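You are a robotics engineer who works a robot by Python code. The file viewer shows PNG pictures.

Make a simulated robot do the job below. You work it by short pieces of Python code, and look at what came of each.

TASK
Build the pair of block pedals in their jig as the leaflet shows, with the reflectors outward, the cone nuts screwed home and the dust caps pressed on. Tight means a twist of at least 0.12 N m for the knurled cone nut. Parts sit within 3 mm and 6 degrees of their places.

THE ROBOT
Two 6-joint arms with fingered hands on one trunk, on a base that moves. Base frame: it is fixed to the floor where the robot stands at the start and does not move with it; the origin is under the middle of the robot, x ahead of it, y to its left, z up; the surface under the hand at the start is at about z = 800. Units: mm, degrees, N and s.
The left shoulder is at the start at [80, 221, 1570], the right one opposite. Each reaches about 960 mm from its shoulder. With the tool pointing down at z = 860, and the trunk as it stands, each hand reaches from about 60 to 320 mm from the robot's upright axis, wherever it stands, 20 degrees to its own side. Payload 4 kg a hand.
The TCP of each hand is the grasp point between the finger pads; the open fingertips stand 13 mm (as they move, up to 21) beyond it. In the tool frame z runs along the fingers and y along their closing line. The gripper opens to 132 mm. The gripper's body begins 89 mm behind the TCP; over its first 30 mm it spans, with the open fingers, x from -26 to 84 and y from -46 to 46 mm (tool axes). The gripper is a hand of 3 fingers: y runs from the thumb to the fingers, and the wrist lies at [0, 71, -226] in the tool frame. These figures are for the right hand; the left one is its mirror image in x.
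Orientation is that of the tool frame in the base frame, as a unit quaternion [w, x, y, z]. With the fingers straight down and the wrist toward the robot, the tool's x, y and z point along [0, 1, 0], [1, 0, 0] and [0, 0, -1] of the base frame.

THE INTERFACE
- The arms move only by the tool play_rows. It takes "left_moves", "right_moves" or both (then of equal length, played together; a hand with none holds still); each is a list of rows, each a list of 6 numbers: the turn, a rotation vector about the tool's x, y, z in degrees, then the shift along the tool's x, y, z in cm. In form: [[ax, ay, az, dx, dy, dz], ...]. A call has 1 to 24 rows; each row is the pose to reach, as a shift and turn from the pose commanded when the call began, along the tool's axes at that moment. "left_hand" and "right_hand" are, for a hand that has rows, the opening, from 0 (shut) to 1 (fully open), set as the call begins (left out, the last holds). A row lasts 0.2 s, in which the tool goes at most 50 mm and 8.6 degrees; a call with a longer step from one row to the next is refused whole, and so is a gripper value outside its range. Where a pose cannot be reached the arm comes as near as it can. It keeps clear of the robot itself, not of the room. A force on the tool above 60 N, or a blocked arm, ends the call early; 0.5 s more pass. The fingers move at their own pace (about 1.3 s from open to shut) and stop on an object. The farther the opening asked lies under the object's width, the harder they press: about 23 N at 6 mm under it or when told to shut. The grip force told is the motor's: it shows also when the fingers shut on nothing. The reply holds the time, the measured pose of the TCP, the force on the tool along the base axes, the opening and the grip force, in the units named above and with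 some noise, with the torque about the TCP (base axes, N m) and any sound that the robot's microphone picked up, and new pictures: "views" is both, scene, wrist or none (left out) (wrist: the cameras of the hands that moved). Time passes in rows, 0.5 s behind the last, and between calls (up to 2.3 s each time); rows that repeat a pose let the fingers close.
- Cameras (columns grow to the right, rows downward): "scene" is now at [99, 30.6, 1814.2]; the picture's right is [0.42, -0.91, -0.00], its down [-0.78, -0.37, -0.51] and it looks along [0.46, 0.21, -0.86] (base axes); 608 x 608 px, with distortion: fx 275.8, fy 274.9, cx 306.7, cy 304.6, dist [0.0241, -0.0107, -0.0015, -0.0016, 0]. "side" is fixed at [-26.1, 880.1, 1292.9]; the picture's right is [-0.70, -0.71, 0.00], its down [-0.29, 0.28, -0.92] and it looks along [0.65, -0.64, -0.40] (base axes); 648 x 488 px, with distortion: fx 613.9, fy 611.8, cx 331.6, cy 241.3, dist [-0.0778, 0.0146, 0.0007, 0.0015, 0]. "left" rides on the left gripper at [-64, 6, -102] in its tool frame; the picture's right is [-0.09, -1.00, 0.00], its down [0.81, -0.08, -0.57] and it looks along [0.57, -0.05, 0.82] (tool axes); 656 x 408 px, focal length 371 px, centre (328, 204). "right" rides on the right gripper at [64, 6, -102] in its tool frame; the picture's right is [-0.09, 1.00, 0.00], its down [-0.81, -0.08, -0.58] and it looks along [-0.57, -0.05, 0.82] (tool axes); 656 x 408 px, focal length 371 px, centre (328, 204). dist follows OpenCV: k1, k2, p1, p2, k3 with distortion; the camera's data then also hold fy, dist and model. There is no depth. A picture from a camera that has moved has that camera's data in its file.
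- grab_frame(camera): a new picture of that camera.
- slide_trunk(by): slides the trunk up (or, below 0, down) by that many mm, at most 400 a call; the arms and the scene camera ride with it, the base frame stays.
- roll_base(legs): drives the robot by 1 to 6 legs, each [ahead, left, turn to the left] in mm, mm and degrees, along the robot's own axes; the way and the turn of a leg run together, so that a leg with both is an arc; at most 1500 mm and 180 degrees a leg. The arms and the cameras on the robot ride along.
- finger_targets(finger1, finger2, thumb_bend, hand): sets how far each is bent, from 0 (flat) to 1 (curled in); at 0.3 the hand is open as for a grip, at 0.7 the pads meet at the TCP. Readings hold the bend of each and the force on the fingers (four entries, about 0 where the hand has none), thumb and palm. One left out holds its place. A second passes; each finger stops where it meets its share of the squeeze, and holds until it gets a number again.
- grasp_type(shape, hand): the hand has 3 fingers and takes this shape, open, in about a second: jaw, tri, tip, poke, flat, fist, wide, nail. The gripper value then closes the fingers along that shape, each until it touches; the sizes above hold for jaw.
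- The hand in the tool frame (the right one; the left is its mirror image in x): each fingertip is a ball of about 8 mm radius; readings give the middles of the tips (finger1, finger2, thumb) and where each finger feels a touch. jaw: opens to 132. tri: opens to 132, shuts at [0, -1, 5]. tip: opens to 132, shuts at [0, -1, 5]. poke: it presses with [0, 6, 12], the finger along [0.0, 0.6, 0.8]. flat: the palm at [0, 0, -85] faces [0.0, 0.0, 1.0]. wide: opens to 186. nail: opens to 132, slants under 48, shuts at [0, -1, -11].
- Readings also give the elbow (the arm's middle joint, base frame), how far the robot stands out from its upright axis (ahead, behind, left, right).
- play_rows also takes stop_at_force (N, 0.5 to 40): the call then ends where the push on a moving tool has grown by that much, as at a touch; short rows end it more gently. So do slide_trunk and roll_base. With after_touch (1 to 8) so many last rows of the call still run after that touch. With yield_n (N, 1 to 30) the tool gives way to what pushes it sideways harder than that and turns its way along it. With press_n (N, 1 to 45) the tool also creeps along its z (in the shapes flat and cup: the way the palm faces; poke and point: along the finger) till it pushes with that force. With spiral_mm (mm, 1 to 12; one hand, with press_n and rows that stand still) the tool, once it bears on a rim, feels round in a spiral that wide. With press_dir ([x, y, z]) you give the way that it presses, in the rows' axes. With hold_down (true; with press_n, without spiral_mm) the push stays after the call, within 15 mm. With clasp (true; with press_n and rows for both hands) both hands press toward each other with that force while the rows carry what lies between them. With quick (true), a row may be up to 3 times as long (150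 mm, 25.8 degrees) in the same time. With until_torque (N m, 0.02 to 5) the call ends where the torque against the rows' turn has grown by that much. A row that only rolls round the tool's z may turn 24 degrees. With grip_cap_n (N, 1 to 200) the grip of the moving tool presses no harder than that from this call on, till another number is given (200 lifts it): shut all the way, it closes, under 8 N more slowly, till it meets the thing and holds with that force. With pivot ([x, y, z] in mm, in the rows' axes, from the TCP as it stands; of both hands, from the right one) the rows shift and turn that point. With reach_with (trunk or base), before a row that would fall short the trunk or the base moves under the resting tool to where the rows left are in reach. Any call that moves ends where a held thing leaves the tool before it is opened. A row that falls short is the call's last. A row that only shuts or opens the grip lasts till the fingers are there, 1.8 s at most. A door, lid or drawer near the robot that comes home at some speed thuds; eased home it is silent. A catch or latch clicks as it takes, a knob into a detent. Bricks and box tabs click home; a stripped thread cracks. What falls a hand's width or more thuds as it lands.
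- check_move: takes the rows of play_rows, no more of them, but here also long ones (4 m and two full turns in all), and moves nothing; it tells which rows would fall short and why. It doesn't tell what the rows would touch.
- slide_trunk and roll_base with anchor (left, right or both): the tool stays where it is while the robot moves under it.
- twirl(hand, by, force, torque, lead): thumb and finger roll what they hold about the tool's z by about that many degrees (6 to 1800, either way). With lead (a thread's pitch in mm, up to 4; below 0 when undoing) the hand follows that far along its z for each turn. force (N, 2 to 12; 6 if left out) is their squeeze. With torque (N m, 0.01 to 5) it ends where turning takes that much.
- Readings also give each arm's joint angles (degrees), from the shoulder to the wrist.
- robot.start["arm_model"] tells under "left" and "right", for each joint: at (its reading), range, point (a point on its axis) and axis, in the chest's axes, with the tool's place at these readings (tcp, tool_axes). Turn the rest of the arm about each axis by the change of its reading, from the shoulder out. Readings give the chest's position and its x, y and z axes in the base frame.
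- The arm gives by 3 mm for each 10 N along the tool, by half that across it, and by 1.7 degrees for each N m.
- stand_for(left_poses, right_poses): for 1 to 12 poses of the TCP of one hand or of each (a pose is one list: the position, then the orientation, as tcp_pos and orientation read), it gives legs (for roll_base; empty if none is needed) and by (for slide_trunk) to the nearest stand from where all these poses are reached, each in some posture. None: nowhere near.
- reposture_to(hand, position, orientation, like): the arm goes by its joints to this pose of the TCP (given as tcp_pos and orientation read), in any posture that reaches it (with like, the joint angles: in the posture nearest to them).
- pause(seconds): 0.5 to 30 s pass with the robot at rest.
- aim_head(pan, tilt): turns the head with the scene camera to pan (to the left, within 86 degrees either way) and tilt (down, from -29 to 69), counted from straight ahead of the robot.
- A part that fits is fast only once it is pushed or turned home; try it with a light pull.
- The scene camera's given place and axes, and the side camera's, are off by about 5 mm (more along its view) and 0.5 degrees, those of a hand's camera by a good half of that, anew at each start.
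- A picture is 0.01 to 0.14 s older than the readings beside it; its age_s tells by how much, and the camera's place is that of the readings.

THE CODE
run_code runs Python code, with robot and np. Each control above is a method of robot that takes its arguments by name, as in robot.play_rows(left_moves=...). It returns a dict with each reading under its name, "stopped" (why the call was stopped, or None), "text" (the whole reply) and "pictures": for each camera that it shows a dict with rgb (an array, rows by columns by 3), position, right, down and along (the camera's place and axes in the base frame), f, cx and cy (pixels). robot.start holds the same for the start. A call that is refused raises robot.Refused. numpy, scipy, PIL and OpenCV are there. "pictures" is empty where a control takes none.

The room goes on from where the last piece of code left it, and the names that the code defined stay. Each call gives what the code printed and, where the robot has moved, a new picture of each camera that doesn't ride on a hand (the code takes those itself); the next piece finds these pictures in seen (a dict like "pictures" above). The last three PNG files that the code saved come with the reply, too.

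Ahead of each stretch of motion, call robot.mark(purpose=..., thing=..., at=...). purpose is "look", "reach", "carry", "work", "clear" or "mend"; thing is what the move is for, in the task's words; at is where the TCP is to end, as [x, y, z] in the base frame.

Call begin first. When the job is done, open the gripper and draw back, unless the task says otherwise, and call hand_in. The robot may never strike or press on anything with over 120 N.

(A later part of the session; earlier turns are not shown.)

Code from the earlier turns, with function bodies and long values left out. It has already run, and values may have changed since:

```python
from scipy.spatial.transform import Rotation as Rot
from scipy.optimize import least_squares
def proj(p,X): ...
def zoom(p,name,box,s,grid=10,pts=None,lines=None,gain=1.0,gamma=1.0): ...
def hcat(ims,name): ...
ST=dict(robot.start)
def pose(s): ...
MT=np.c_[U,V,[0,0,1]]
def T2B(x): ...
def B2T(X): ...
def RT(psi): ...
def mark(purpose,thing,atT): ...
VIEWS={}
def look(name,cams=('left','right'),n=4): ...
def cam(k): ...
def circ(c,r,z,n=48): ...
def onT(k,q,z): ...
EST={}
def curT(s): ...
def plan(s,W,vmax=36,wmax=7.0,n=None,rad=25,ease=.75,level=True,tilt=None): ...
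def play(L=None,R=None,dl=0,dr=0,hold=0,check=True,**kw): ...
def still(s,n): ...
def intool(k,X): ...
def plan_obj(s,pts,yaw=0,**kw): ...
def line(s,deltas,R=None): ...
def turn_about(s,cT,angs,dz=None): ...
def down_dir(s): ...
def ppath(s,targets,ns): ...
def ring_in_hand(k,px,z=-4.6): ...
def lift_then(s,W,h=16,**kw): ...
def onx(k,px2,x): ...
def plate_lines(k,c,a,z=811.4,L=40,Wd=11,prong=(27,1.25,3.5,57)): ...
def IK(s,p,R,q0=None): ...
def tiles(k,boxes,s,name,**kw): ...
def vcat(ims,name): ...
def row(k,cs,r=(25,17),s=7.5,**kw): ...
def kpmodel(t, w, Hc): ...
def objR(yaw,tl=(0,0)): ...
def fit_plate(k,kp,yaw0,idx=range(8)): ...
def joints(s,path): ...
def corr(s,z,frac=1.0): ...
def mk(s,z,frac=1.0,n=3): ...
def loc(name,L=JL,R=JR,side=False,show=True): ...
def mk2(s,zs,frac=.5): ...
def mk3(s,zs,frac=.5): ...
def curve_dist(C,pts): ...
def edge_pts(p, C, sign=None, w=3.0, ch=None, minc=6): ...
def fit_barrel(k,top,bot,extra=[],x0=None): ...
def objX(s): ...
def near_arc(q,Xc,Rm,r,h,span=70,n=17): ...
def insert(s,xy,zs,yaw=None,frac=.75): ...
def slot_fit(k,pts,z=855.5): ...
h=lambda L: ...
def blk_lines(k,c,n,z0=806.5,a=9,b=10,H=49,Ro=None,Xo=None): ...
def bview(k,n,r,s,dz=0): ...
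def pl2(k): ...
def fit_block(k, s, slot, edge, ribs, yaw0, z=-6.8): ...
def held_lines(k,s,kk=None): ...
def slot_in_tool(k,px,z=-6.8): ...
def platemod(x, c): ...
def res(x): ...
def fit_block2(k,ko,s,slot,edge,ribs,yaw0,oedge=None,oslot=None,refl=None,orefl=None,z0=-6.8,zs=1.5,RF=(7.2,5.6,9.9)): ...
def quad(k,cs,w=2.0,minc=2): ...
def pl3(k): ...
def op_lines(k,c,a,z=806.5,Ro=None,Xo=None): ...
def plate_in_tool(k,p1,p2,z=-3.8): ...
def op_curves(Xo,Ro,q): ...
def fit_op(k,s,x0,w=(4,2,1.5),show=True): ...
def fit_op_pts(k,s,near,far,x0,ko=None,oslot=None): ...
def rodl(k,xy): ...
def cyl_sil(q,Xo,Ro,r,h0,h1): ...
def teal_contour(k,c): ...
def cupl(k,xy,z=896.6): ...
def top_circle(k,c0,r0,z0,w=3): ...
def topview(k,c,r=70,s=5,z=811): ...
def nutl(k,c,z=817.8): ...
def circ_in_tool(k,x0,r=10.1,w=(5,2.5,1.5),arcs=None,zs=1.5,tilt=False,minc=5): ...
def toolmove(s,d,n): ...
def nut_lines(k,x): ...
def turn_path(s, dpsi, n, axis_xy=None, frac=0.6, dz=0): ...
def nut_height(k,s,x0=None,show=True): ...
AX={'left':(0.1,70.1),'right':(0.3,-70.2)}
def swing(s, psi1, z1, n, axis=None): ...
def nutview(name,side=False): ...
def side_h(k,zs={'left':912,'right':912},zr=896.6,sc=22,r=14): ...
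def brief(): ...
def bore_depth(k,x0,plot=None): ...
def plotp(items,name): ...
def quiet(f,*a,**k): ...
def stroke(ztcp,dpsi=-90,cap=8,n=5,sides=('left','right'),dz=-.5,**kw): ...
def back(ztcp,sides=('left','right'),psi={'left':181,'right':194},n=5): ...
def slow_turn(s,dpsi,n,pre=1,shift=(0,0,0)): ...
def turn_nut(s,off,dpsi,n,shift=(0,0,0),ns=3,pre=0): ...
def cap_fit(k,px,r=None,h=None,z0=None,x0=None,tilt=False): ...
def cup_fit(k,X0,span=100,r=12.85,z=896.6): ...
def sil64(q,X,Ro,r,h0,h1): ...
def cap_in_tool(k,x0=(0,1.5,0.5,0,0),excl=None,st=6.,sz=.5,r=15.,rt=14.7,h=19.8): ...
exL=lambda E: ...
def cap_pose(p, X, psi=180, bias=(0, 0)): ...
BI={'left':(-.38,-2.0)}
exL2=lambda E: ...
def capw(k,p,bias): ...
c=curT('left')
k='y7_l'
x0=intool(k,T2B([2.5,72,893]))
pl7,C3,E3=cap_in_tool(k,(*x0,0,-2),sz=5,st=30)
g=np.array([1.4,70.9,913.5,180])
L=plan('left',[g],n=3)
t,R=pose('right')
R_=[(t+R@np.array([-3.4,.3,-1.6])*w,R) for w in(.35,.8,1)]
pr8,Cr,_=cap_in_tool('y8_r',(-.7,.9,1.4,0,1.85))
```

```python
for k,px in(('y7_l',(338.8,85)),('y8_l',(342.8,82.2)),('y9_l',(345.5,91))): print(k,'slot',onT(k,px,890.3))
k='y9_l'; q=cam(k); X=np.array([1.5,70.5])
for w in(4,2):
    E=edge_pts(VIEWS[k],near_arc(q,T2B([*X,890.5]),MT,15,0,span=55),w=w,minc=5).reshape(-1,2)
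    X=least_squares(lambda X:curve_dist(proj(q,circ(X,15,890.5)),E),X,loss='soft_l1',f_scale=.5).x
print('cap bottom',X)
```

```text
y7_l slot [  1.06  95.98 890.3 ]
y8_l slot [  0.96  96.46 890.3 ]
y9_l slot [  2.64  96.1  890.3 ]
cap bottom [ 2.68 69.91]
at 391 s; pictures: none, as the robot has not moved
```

```python
EST.pop('left',None)
L=line('left',[(-1.2,.1,2.5),(-2.0,.2,5),(-2.2,.2,12),(-2.2,.2,22),(-2.2,.2,28)])
mark('clear','left dust cap',B2T(L[-1][0]))
play(L,None); brief()
loc('z0',['pLln','sRn','sRf','pRrn','sLf'],None,show=False,side=True); look('z0',('right',))
k='z0_l'; q=cam(k); X=np.array([.5,70.])
for w in(5,2):
    E=edge_pts(VIEWS[k],near_arc(q,T2B([*X,890.5]),MT,15,0,span=60),w=w,minc=5).reshape(-1,2)
    X=least_squares(lambda X:curve_dist(proj(q,circ(X,15,890.5)),E),X,loss='soft_l1',f_scale=.5).x
print('cap bottom',X)
pr8,Cr,_=cap_in_tool('z0_r',pr8)
hcat([zoom(VIEWS[k],None,(250,20,420,280),3.3,gamma=.8,lines=[proj(q,circ(AX['left'],15,890.5))]),zoom(VIEWS['z0_side'],None,(270,215,375,305),9,gamma=.8)],'a.png')
```

```text
left [ -1.   71.5 921.7 179.8] F [ 0.3  0.8 -0.6] Tz 0.02 gap 0.0 ff [0.0, 0.0] 0.1 t 392.4
   right [ -45.7 -214.8  808.2  180. ] F [0.9 0.6 0.3] Tz 0.01 gap 42.0 ff [0.0, 0.1] 0.1 t 392.4
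z0_l tool [ -0.48  70.87 921.07] | reading-vision [-0.48  0.58  0.63] camdata-vision [-0.6  -0.17  0.26] rot [ 0.01  0.01 -0.01] 
   res {'pLln': (0.2, 0.1), 'sRn': (-0.3, -0.3), 'sRf': (-0.3, -0.3), 'pRrn': (0.3, 0.4)}
cap bottom [ 1.69 69.48]
z0_r cap bottom in tool [-0.85  0.17  0.54 -0.7   1.65] rms 0.65 117 17
at 399 s; pictures: scene, side, a.png
```

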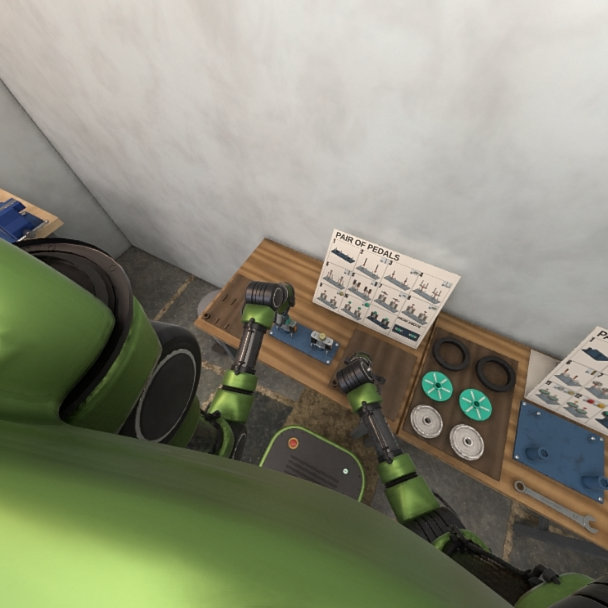

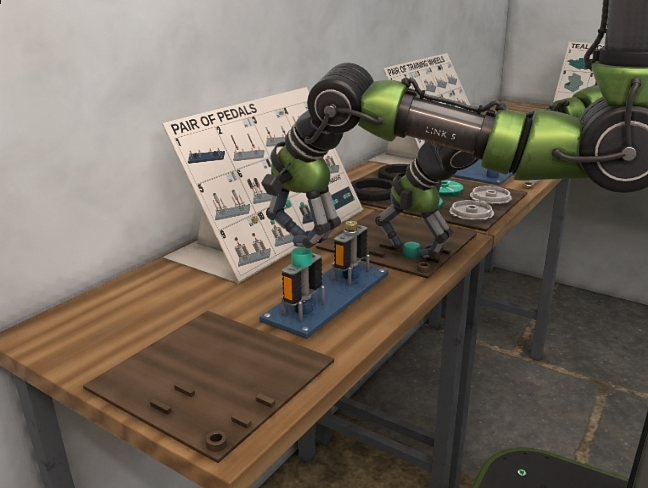

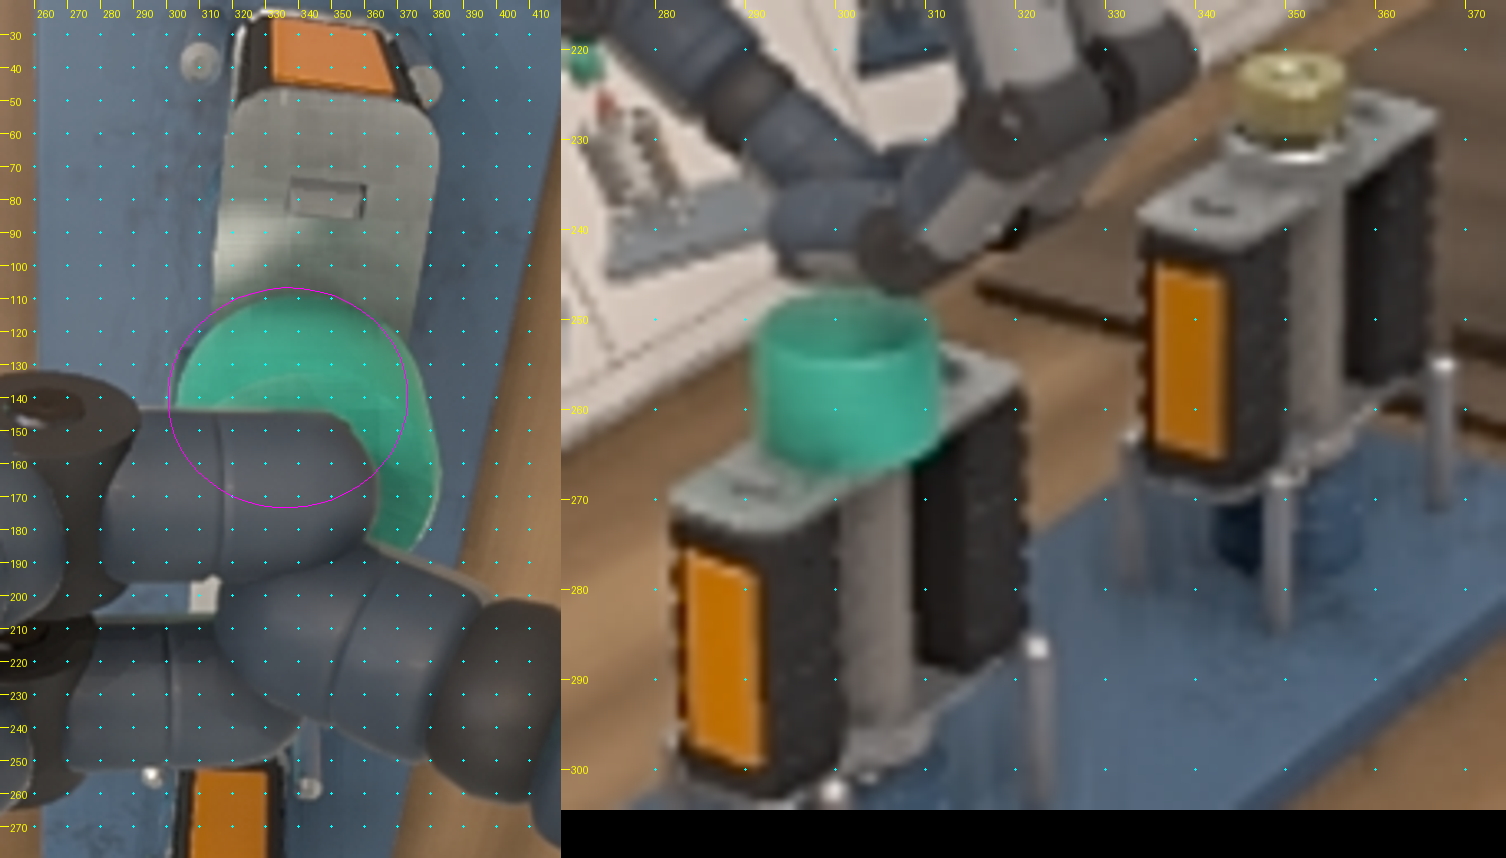

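```python
c=curT('left'); g=np.array([-40,170,990,180.])
L=plan('left',[[c[0]-2,c[1]+6,950,180],g],rad=20)
mark('clear','left pedal (right hand: grip the right dust cap)',g)
play(L,still('right',2),left_hand=.6,right_hand=0,grip_cap_n=5); brief(); print(len(L),ST['right_fingertips'],ST['right_touch'])
look('z1',('right','left'))
exR=lambda E:((E[:,0]>360)&(E[:,1]>146)&(E[:,1]<206))
pr1,Cr,_=cap_in_tool('z1_r',pr8,excl=exR)
hcat([zoom(VIEWS['z1_l'],None,(200,20,460,300),2.8,gamma=.8,grid=20),zoom(VIEWS['z1_r'],None,(250,100,420,300),3.9,gamma=.8,lines=Cr)],'a.png')
```

```text
left [-41.2 168.9 988.3 179.8] F [ 0.3 -0.4  0.1] Tz 0.01 gap 78.4 ff [0.0, 0.1] 0.0 t 401.4
   right [ -45.7 -214.6  808.1  180. ] F [0.4 0.7 1. ] Tz 0.03 gap 22.3 ff [1.3, 3.0] 4.3 t 401.4
7 [[12.1, 18.8, -11.3], [-12.1, 20.6, -11.1], [0.1, -19.7, -12.2]] [[7.7, 12.3, -11.0], [-9.5, 14.2, -10.6], [-0.9, -13.1, -12.6]]
z1_r cap bottom in tool [-1.11  0.58  0.43  1.46  2.31] rms 0.54 91 17
at 401 s; pictures: scene, side, a.png
```

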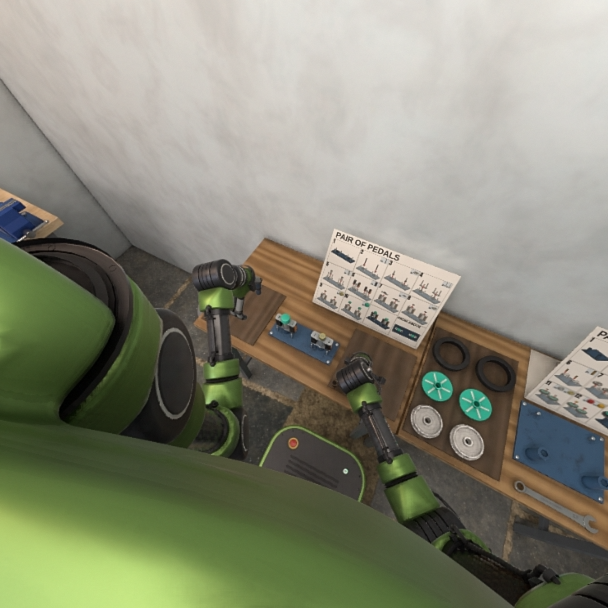

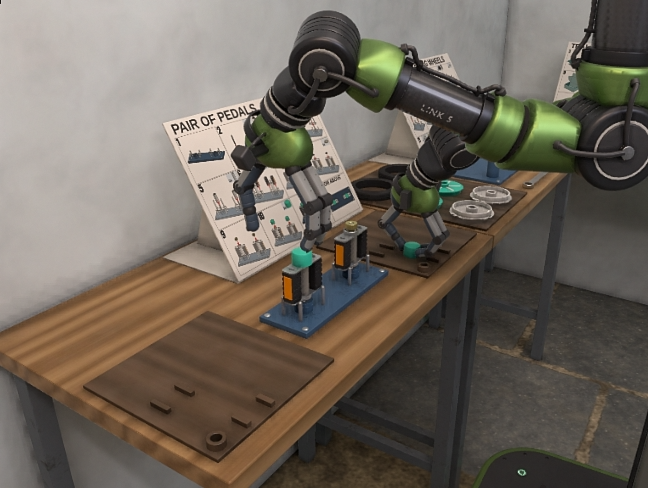

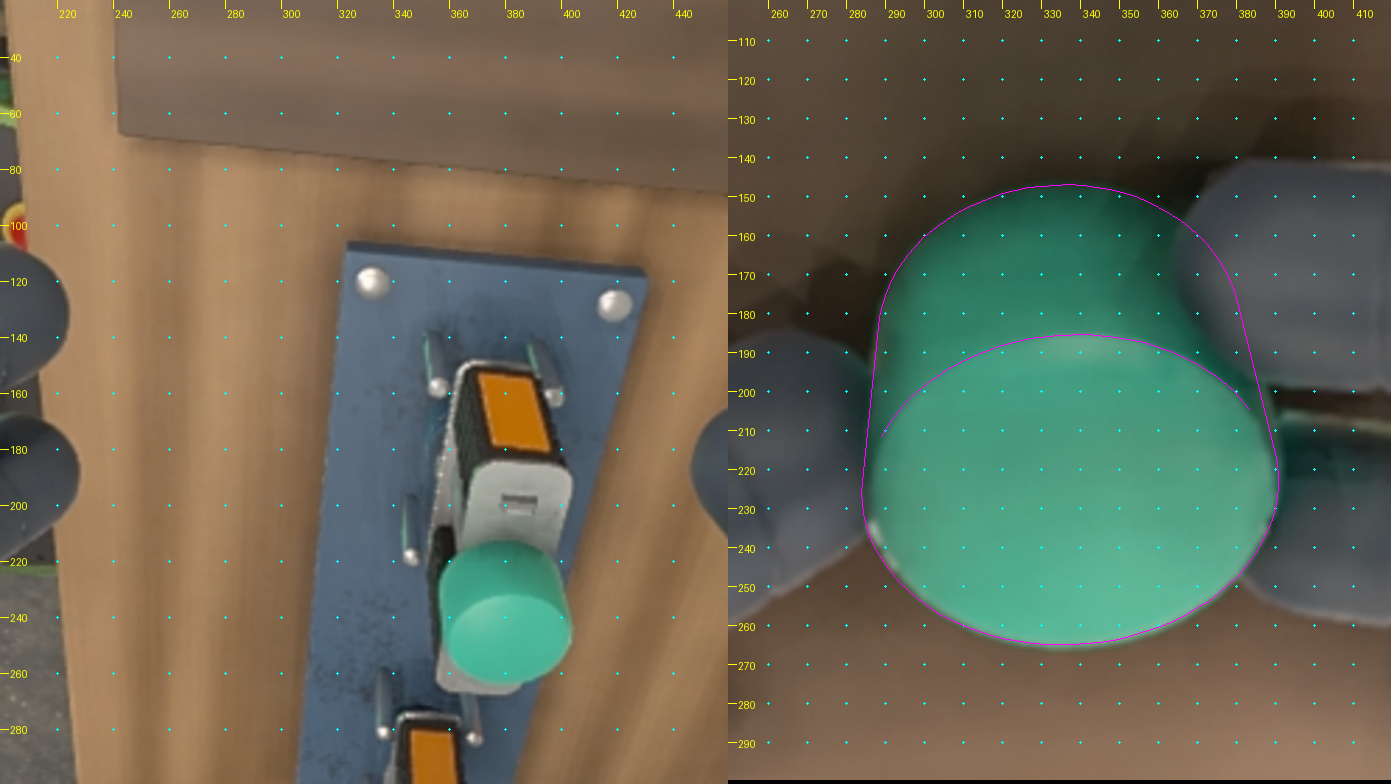

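```python
BI['right']=(-.5,1.7); EST.pop('right',None)
c=curT('right'); pg=cap_pose(pr1,[*AX['right'],915.5],bias=BI['right']); g=np.r_[B2T(pg[0]),180]
tilt=np.degrees(MT.T@Rot.from_matrix(pg[1]@RT(180).T).as_rotvec())
R_=plan('right',[[c[0],c[1],860,180],[-28,-165,938,180],[g[0],g[1],938,180],g],rad=22,tilt=tilt,vmax=32)
print(len(R_),tilt)
mark('carry','right dust cap',g)
play(None,R_); brief()
loc('z2',None,['pRrn','sRf','sLf','sLn','pLln','pLrn'],show=True,side=True)
k='z2_r'; pr2,Cr,_=cap_in_tool(k,pr1,excl=exR); capw(k,pr2,BI['right'])
cupR=cup_fit(k,AX['right'],span=70)
zoom(VIEWS[k],'a.png',(260,60,410,280),4.6,gamma=.8,lines=Cr+[proj(cam(k),circ(cupR,12.85,896.6))])
```

```text
11 [0.61 1.96 0.  ]
   left [-41.2 169.3 988.6 179.8] F [-0.7 -0.3 -0.1] Tz 0.0 gap 78.4 ff [0.1, 0.0] 0.0 t 404.0
   right [  0.  -71.3 916.8 180. ] F [-0.6 -0.2  0. ] Tz 0.01 gap 22.0 ff [1.1, 3.4] 4.6 t 404.0
z2_r tool [  2.02 -70.8  915.19] | reading-vision [-1.98 -0.47  1.61] camdata-vision [ 0.17 -0.82  1.05] rot [ 0.   -0.    0.07] 
   res {'pRrn': (-1.2, 0.2), 'sLf': (-0.0, 0.0), 'sLn': (0.3, 0.2), 'pLln': (0.1, -0.1), 'pLrn': (0.5, -0.8)}
z2_r cap bottom in tool [-1.13  0.42  0.46  1.74  2.56] rms 0.68 95 13
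   bottom [  1.58 -69.67 914.76] axis lean u,v deg [-0.34  0.42]
z2_r cup [  0.11 -69.35] rms 0.5
at 404 s; pictures: scene, side, m.png, a.png
```

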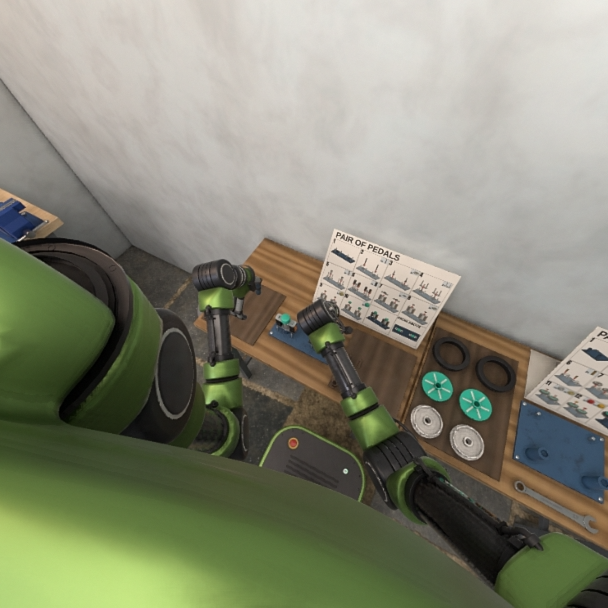

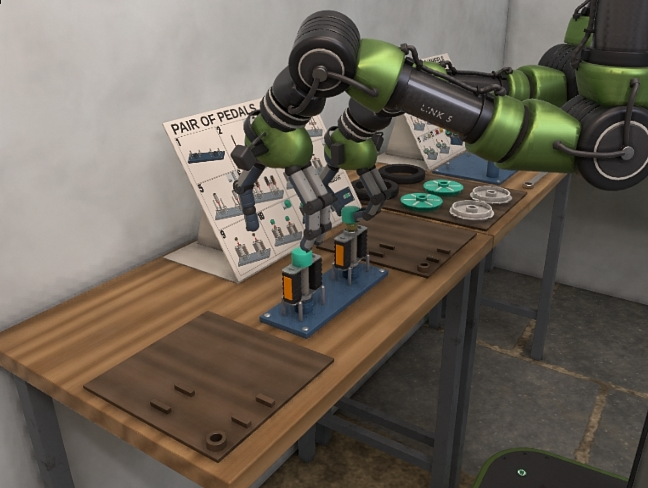

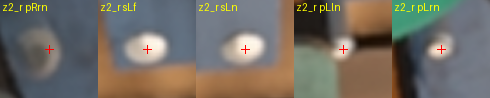

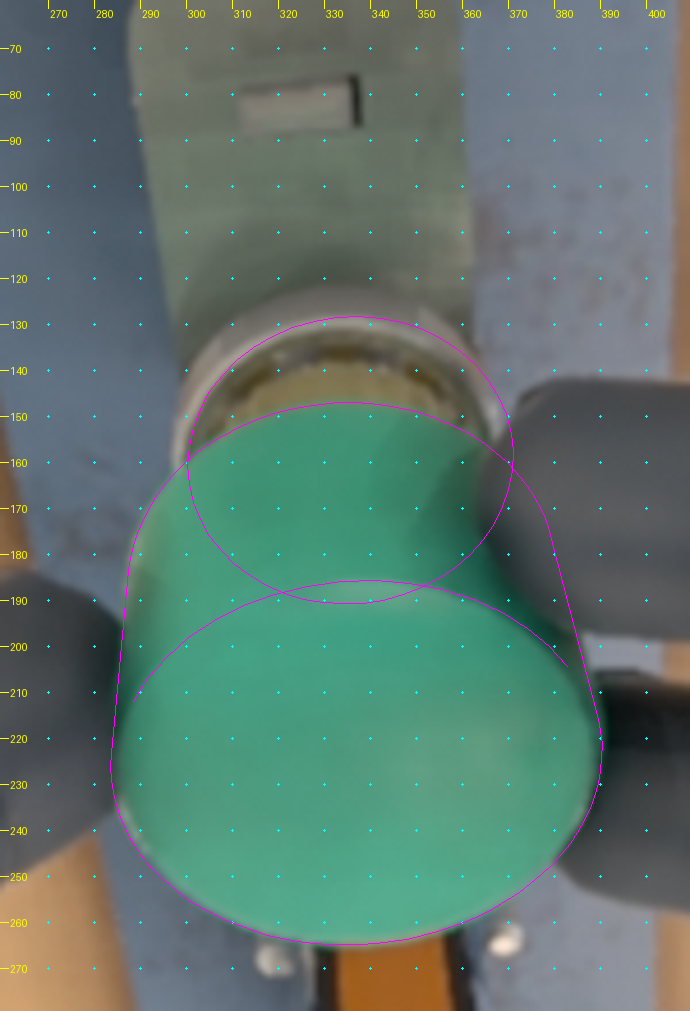

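```python
L_=line('right',[(-.4,.05,-4),(-.55,.1,-9),(-.55,.1,-14),(-.55,.1,-18),(-.55,.1,-21),(-.55,.1,-23.3)])
mark('carry','right dust cap: set it on the cup',B2T(L_[-1][0]))
play(None,L_,stop_at_force=2.5); brief()
loc('z3',None,['pRrn','sRf','sLf','sLn','pLln'],show=False,side=True); look('z3',('left',))
k='z3_r'; pr3,Cr,_=cap_in_tool(k,pr2,excl=exR,sz=1.5); capw(k,pr3,BI['right'])
hcat([zoom(VIEWS[k],None,(260,60,410,280),4,gamma=.9,gain=1.3,lines=Cr+[near_arc(cam(k),T2B([.8,-69.55,890.3]),MT,12.85,0,span=80)]),zoom(VIEWS['z3_side'],None,(320,205,380,275),12,gamma=.8)],'a.png')
```

```text
left [-39.8 169.8 989.8 179.8] F [-0.2  0.   0.4] Tz 0.0 gap 78.4 ff [0.0, 0.1] 0.0 t 405.8
   right [  1.7 -71.5 893.7 180. ] F [ 0.9  0.3 -1.2] Tz -0.01 gap 22.0 ff [0.8, 3.7] 4.5 t 405.8
z3_r tool [  1.72 -71.31 892.34] | reading-vision [ 0.   -0.22  1.36] camdata-vision [-0.62 -0.2   1.35] rot [-0.01  0.01  0.08] 
   res {'pRrn': (-0.6, 0.1), 'sLf': (0.1, -0.8), 'sLn': (0.4, 0.2), 'pLln': (0.3, 0.0)}
z3_r cap bottom in tool [-1.42  0.39  0.97  1.95  2.46] rms 0.67 89 13
   bottom [  1.29 -69.89 891.39] axis lean u,v deg [-0.55  0.29]
at 406 s; pictures: scene, side, a.png
```

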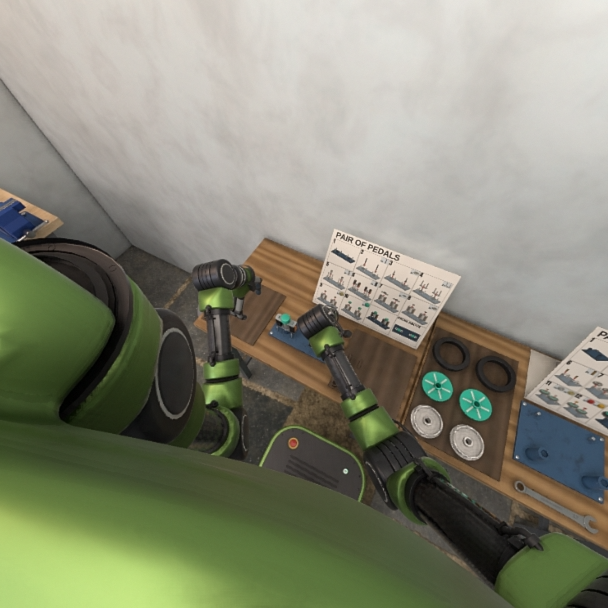

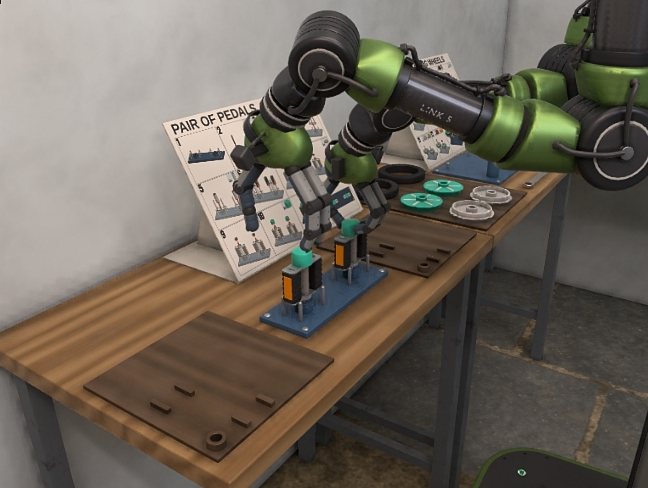

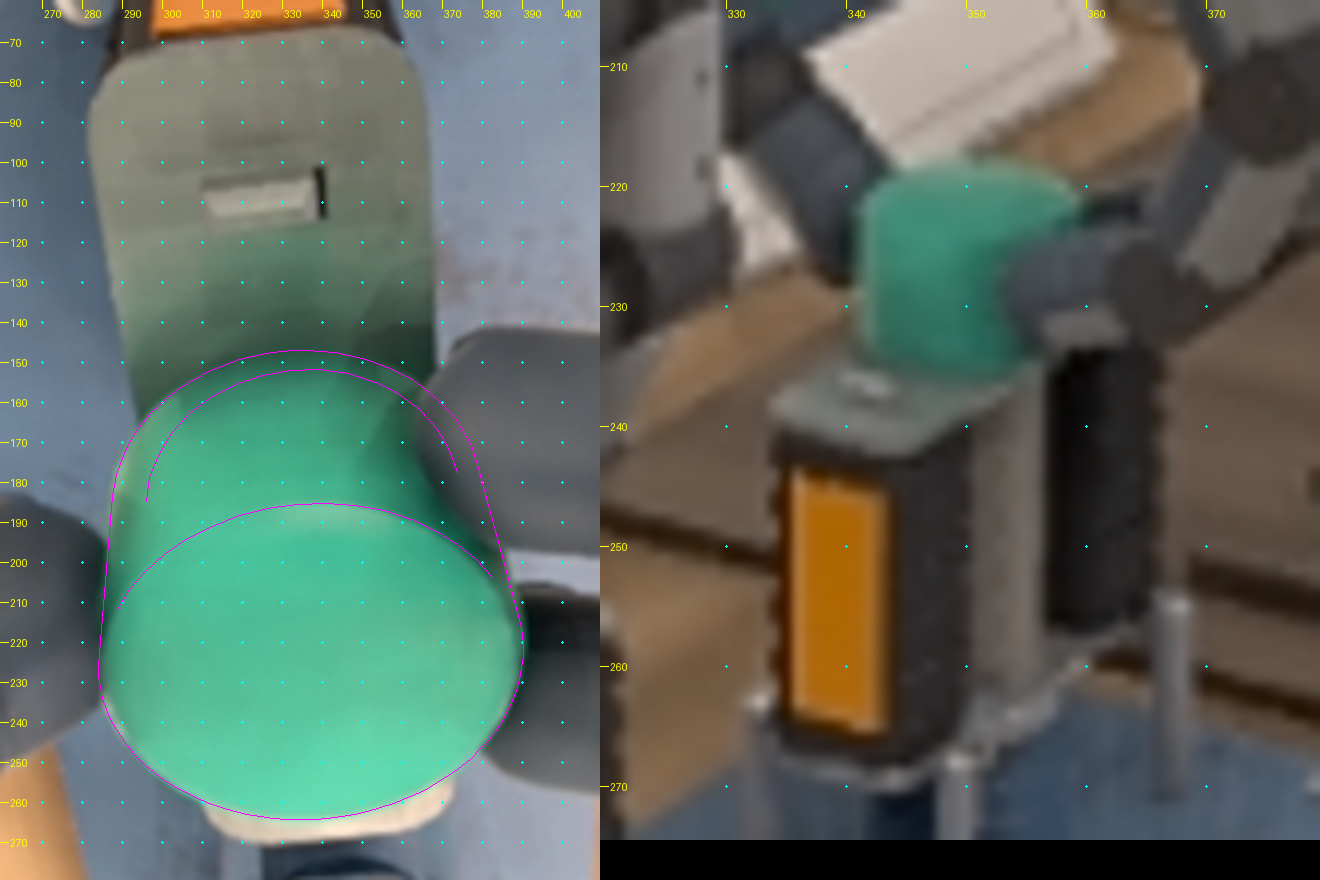

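```python
c=curT('right'); R_=still('right',1)+plan('right',[[1.3,-70.6,906,180],[1.1,-69.9,918,180]],n=3,rad=5)
mark('clear','right dust cap',B2T(R_[-1][0]))
play(None,R_,right_hand=.29); brief()
loc('z4',None,['pRrn','sRf','sLf','sLn','pLln'],show=False,side=True)
k='z4_r'; x0=intool(k,T2B([1.2,-69.9,891])); pr4,Cr,_=cap_in_tool(k,(*x0,0,1.7),sz=3,st=30); capw(k,pr4,BI['right'])
hcat([zoom(VIEWS[k],None,(250,40,420,260),4,gamma=.8,lines=Cr),zoom(VIEWS['z4_side'],None,(320,205,380,275),12,gamma=.8)],'a.png')
```

```text
left [-39.9 169.8 989.8 179.8] F [-0.2  0.2  0.8] Tz -0.01 gap 78.4 ff [0.0, 0.0] 0.1 t 408.1
   right [ -0.4 -69.8 917.7 179.5] F [-0.7  0.6 -0.1] Tz 0.03 gap 37.6 ff [0.0, 0.0] 0.1 t 408.1
z4_r tool [  0.98 -70.28 916.9 ] | reading-vision [-1.35  0.44  0.8 ] camdata-vision [-1.39 -1.44  0.52] rot [-0.   -0.01  0.03] 
   res {'pRrn': (-0.4, 0.1), 'sLf': (-0.0, 0.1), 'sLn': (0.1, 0.1), 'pLln': (0.3, -0.3)}
z4_r cap bottom in tool [-0.01 -0.65 25.91 -0.33  2.47] rms 0.57 101 14
   bottom [  1.47 -70.13 890.99] axis lean u,v deg [0.18 0.45]
at 408 s; pictures: scene, side, a.png
```

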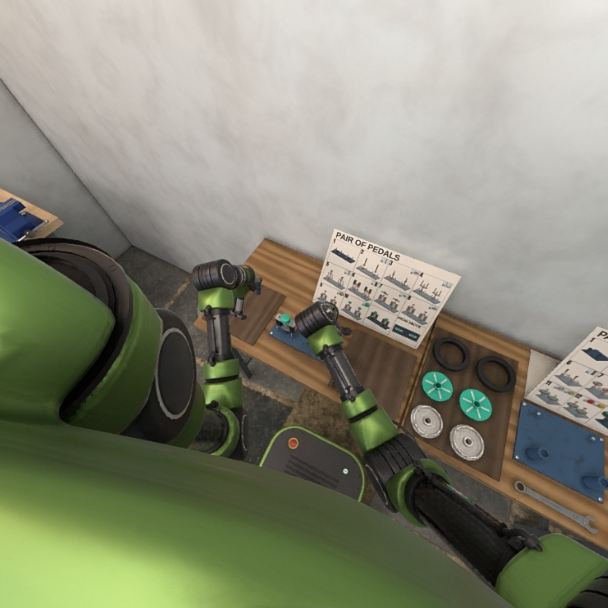

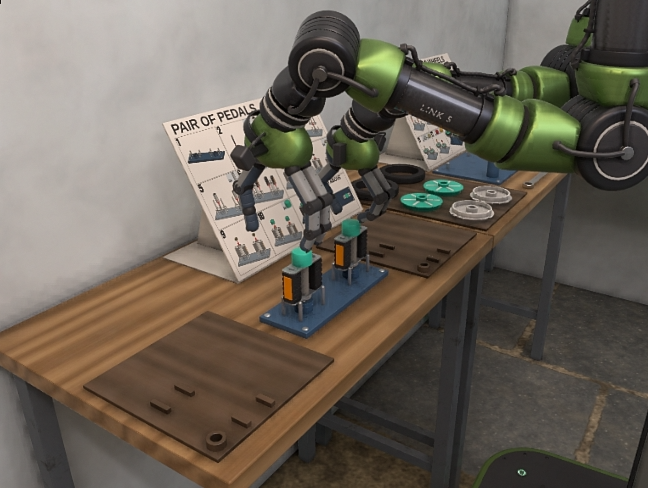

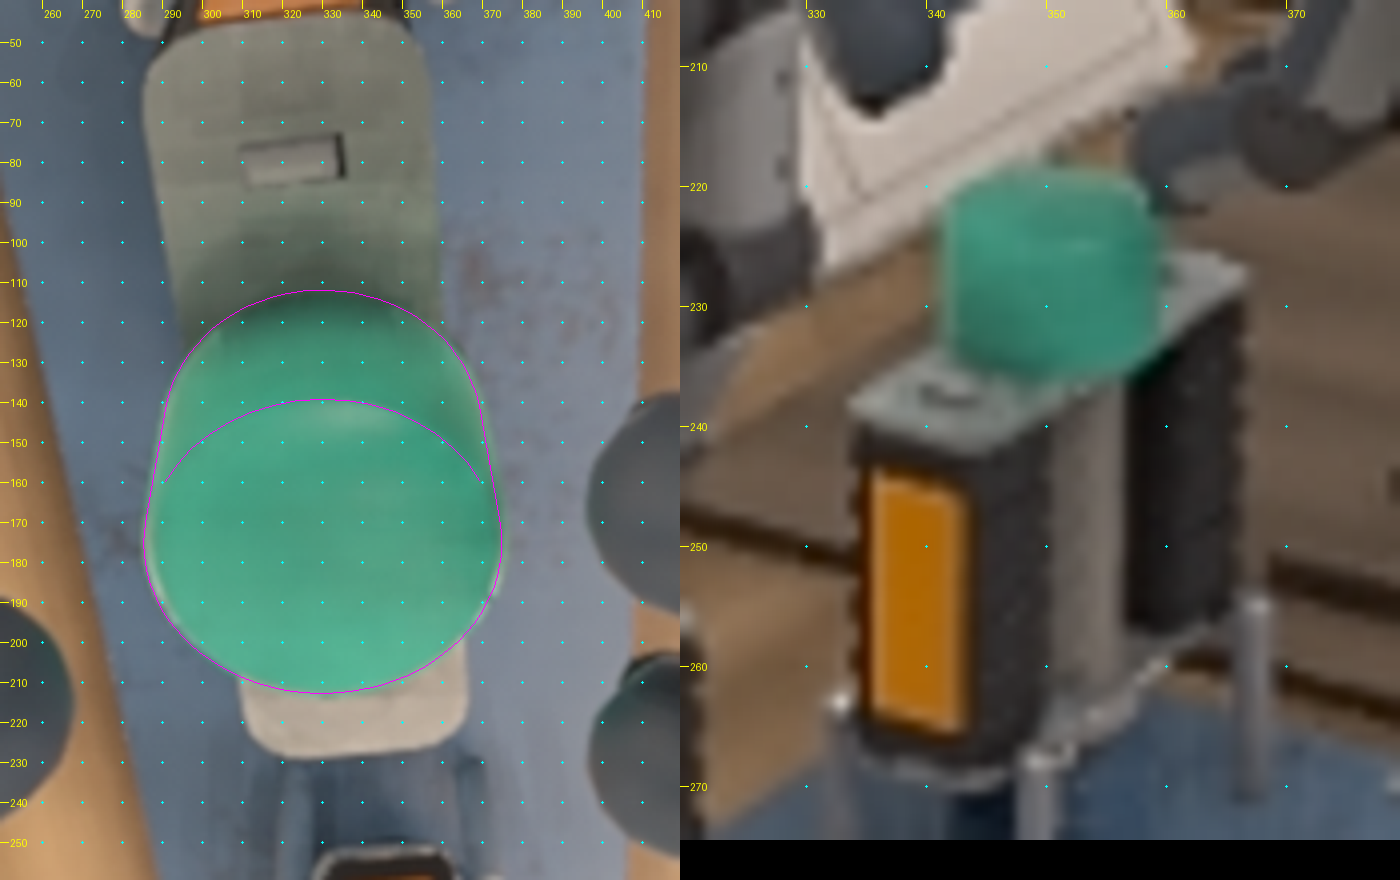

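```python
g=np.array([3.0,-70.1,913.5,180]); R_=plan('right',[g],n=3)
mark('reach','right dust cap: fingertips over its top',g)
play(None,R_,right_hand=0,grip_cap_n=20,hold=1); brief(); print(ST['right_fingertips'])
EST.pop('right',None)
mark('work','right dust cap: press home',[3.0,-70.1,905])
play(None,still('right',9),right_hand=0,press_n=25); brief(); print(ST['right_fingertips'],ST['right_wrist_torque'])
loc('z5',None,['pRrn','sRf','sLf','sLn','pLln'],show=False,side=True)
def capxy(k,X,z=890.7,span=55):
    q=cam(k); X=np.array(X,float)
    for w in(5,2):
        E=edge_pts(VIEWS[k],near_arc(q,T2B([*X,z]),MT,15,0,span=span),w=w,minc=5).reshape(-1,2)
        X=least_squares(lambda X:curve_dist(proj(q,circ(X,15,z)),E),X,loss='soft_l1',f_scale=.5).x
    print(k,'cap bottom',X); return X
X=capxy('z5_r',(1.5,-70.1))
hcat([zoom(VIEWS['z5_r'],None,(250,40,420,280),3.6,gamma=.8,lines=[proj(cam('z5_r'),circ(X,15,890.7))]),zoom(VIEWS['z5_side'],None,(320,205,380,275),12,gamma=.8)],'a.png')
```

```text
left [-39.8 169.8 989.8 179.8] F [-0.2  0.  -0.4] Tz 0.01 gap 78.4 ff [0.1, 0.1] 0.0 t 410.4
   right [  3.2 -71.  915.  180.1] F [-0.1  0.6 -0.6] Tz -0.02 gap 0.0 ff [0.0, 0.0] 0.0 t 410.4
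[[11.7, 4.1, -13.3], [-12.5, 2.1, -11.9], [-0.5, -2.1, -14.9]]
>> ['heard: snap']
   left [-41.1 170.4 990.2 179.8] F [ 0.6 -0.2 -0.5] Tz 0.01 gap 78.4 ff [0.1, 0.1] 0.0 t 413.2
   right [  3.3 -69.7 902.5 180.2] F [-1.7 -1.3 24.7] Tz -0.04 gap 0.0 ff [10.2, 8.5] 12.9 t 413.2
[[12.1, -2.1, -15.7], [-11.2, -1.0, -15.6], [-0.1, 1.8, -17.9]] [-0.04, 0.05, -0.04]
z5_r tool [  4.03 -68.63 902.2 ] | reading-vision [-0.68 -1.1   0.3 ] camdata-vision [-0.04 -0.93  1.55] rot [-0.01  0.01  0.06] 
   res {'pRrn': (-0.6, 0.2), 'sLf': (-0.0, -0.8), 'sLn': (0.5, 0.2), 'pLln': (0.5, -0.1)}
z5_r cap bottom [  0.75 -69.89]
at 413 s; pictures: scene, side, a.png
```

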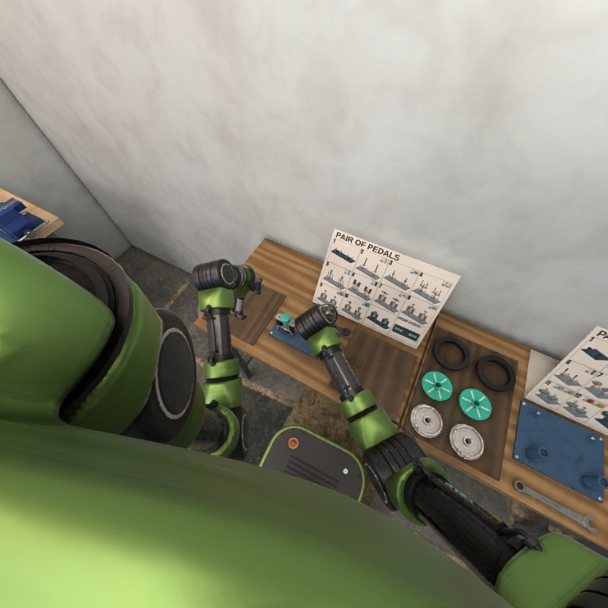

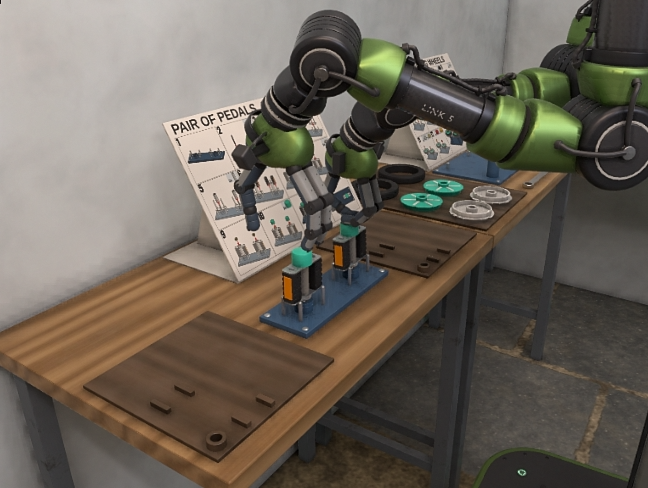

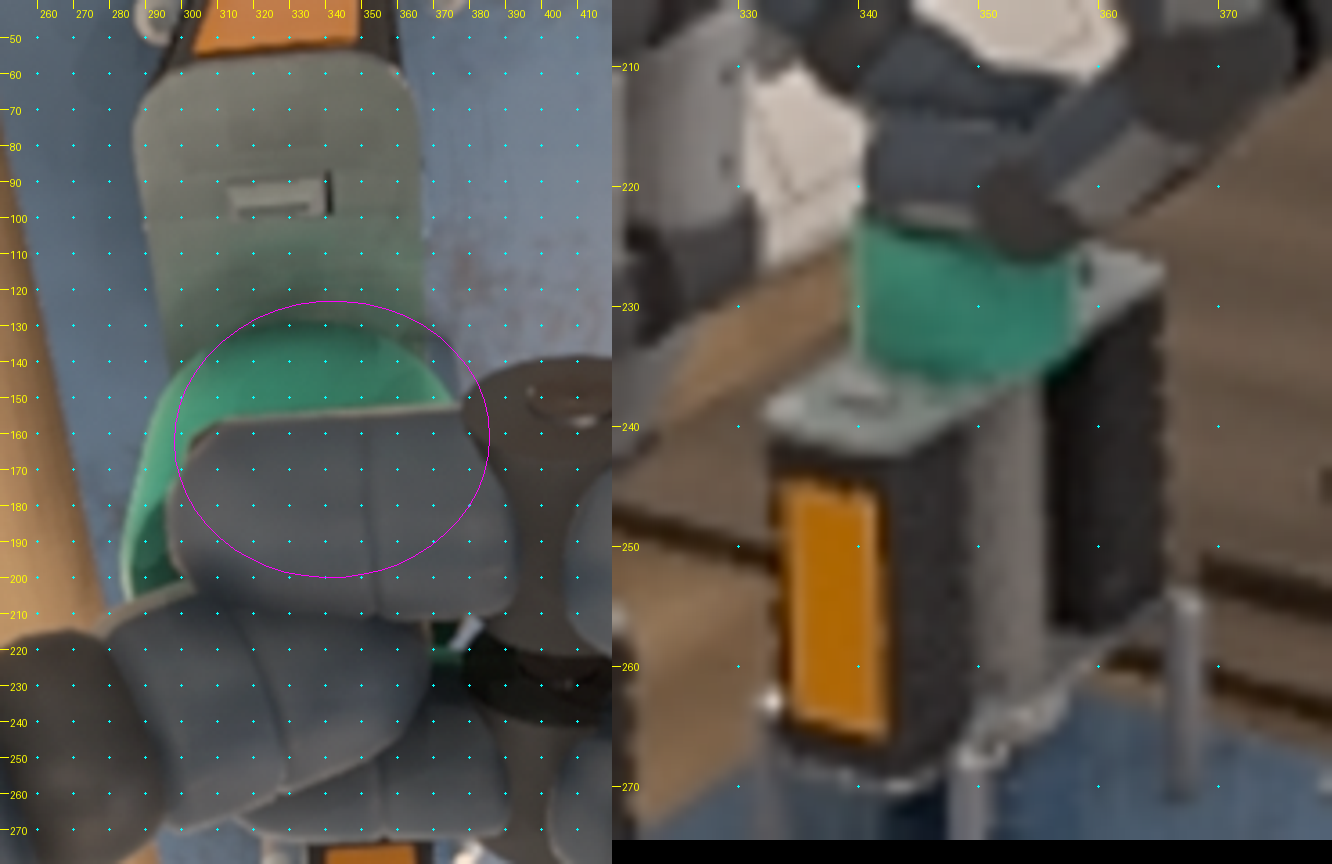

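```python
for k,px in(('z2_r',(324.5,82)),('z3_r',(325,109)),('z4_r',(322,79.3)),('z5_r',(327,94.3))): print(k,'slot',onT(k,px,890.3))
X=capxy('z5_r',(3.6,-67.5))
zoom(VIEWS['z5_r'],'a.png',(270,70,400,200),6,gamma=.8,lines=[proj(cam('z5_r'),circ(X,15,890.7))])
```

```text
z2_r slot [  1.33 -96.35 890.3 ]
z3_r slot [  1.52 -96.32 890.3 ]
z4_r slot [  1.58 -96.33 890.3 ]
z5_r slot [  3.43 -94.44 890.3 ]
z5_r cap bottom [  3.38 -68.51]
at 413 s; pictures: a.png
```

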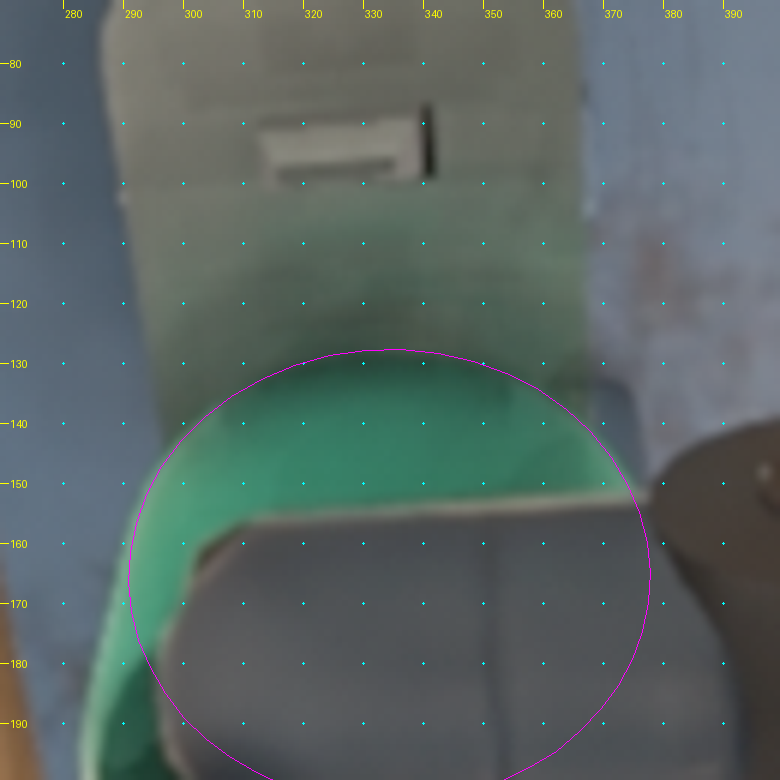

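```python
EST.pop('right',None)
R_=line('right',[(-1.5,-.5,2),(-2.6,-.9,5),(-2.7,-.9,12),(-2.7,-.9,24),(-2.7,-.9,34)])
mark('clear','right dust cap',B2T(R_[-1][0]))
play(None,R_); brief()
loc('z6',None,['pRrn','sRf','sLf','sLn','pLln'],show=False,side=True)
X=capxy('z6_r',(1.,-70))
hcat([zoom(VIEWS['z6_r'],None,(250,20,420,260),3.6,gamma=.8,lines=[proj(cam('z6_r'),circ(X,15,890.7))]),zoom(VIEWS['z6_side'],None,(270,205,380,305),8.6,gamma=.8)],'a.png')
```

```text
left [-40.4 168.5 989.8 179.8] F [-0.8  0.2 -0.9] Tz 0.01 gap 78.4 ff [0.1, 0.0] 0.0 t 414.8
   right [ -1.6 -70.6 925.6 180. ] F [-0.9  0.1 -0.5] Tz 0.01 gap 0.0 ff [0.0, 0.1] 0.0 t 414.8
z6_r tool [  0.32 -71.33 925.13] | reading-vision [-1.87  0.73  0.47] camdata-vision [-1.26 -0.98  0.99] rot [-0.   -0.    0.06] 
   res {'pRrn': (-0.8, 0.1), 'sLf': (0.1, 0.0), 'sLn': (0.3, 0.1), 'pLln': (0.3, -0.4)}
z6_r cap bottom [  1.55 -69.91]
at 419 s; pictures: scene, side, a.png
```

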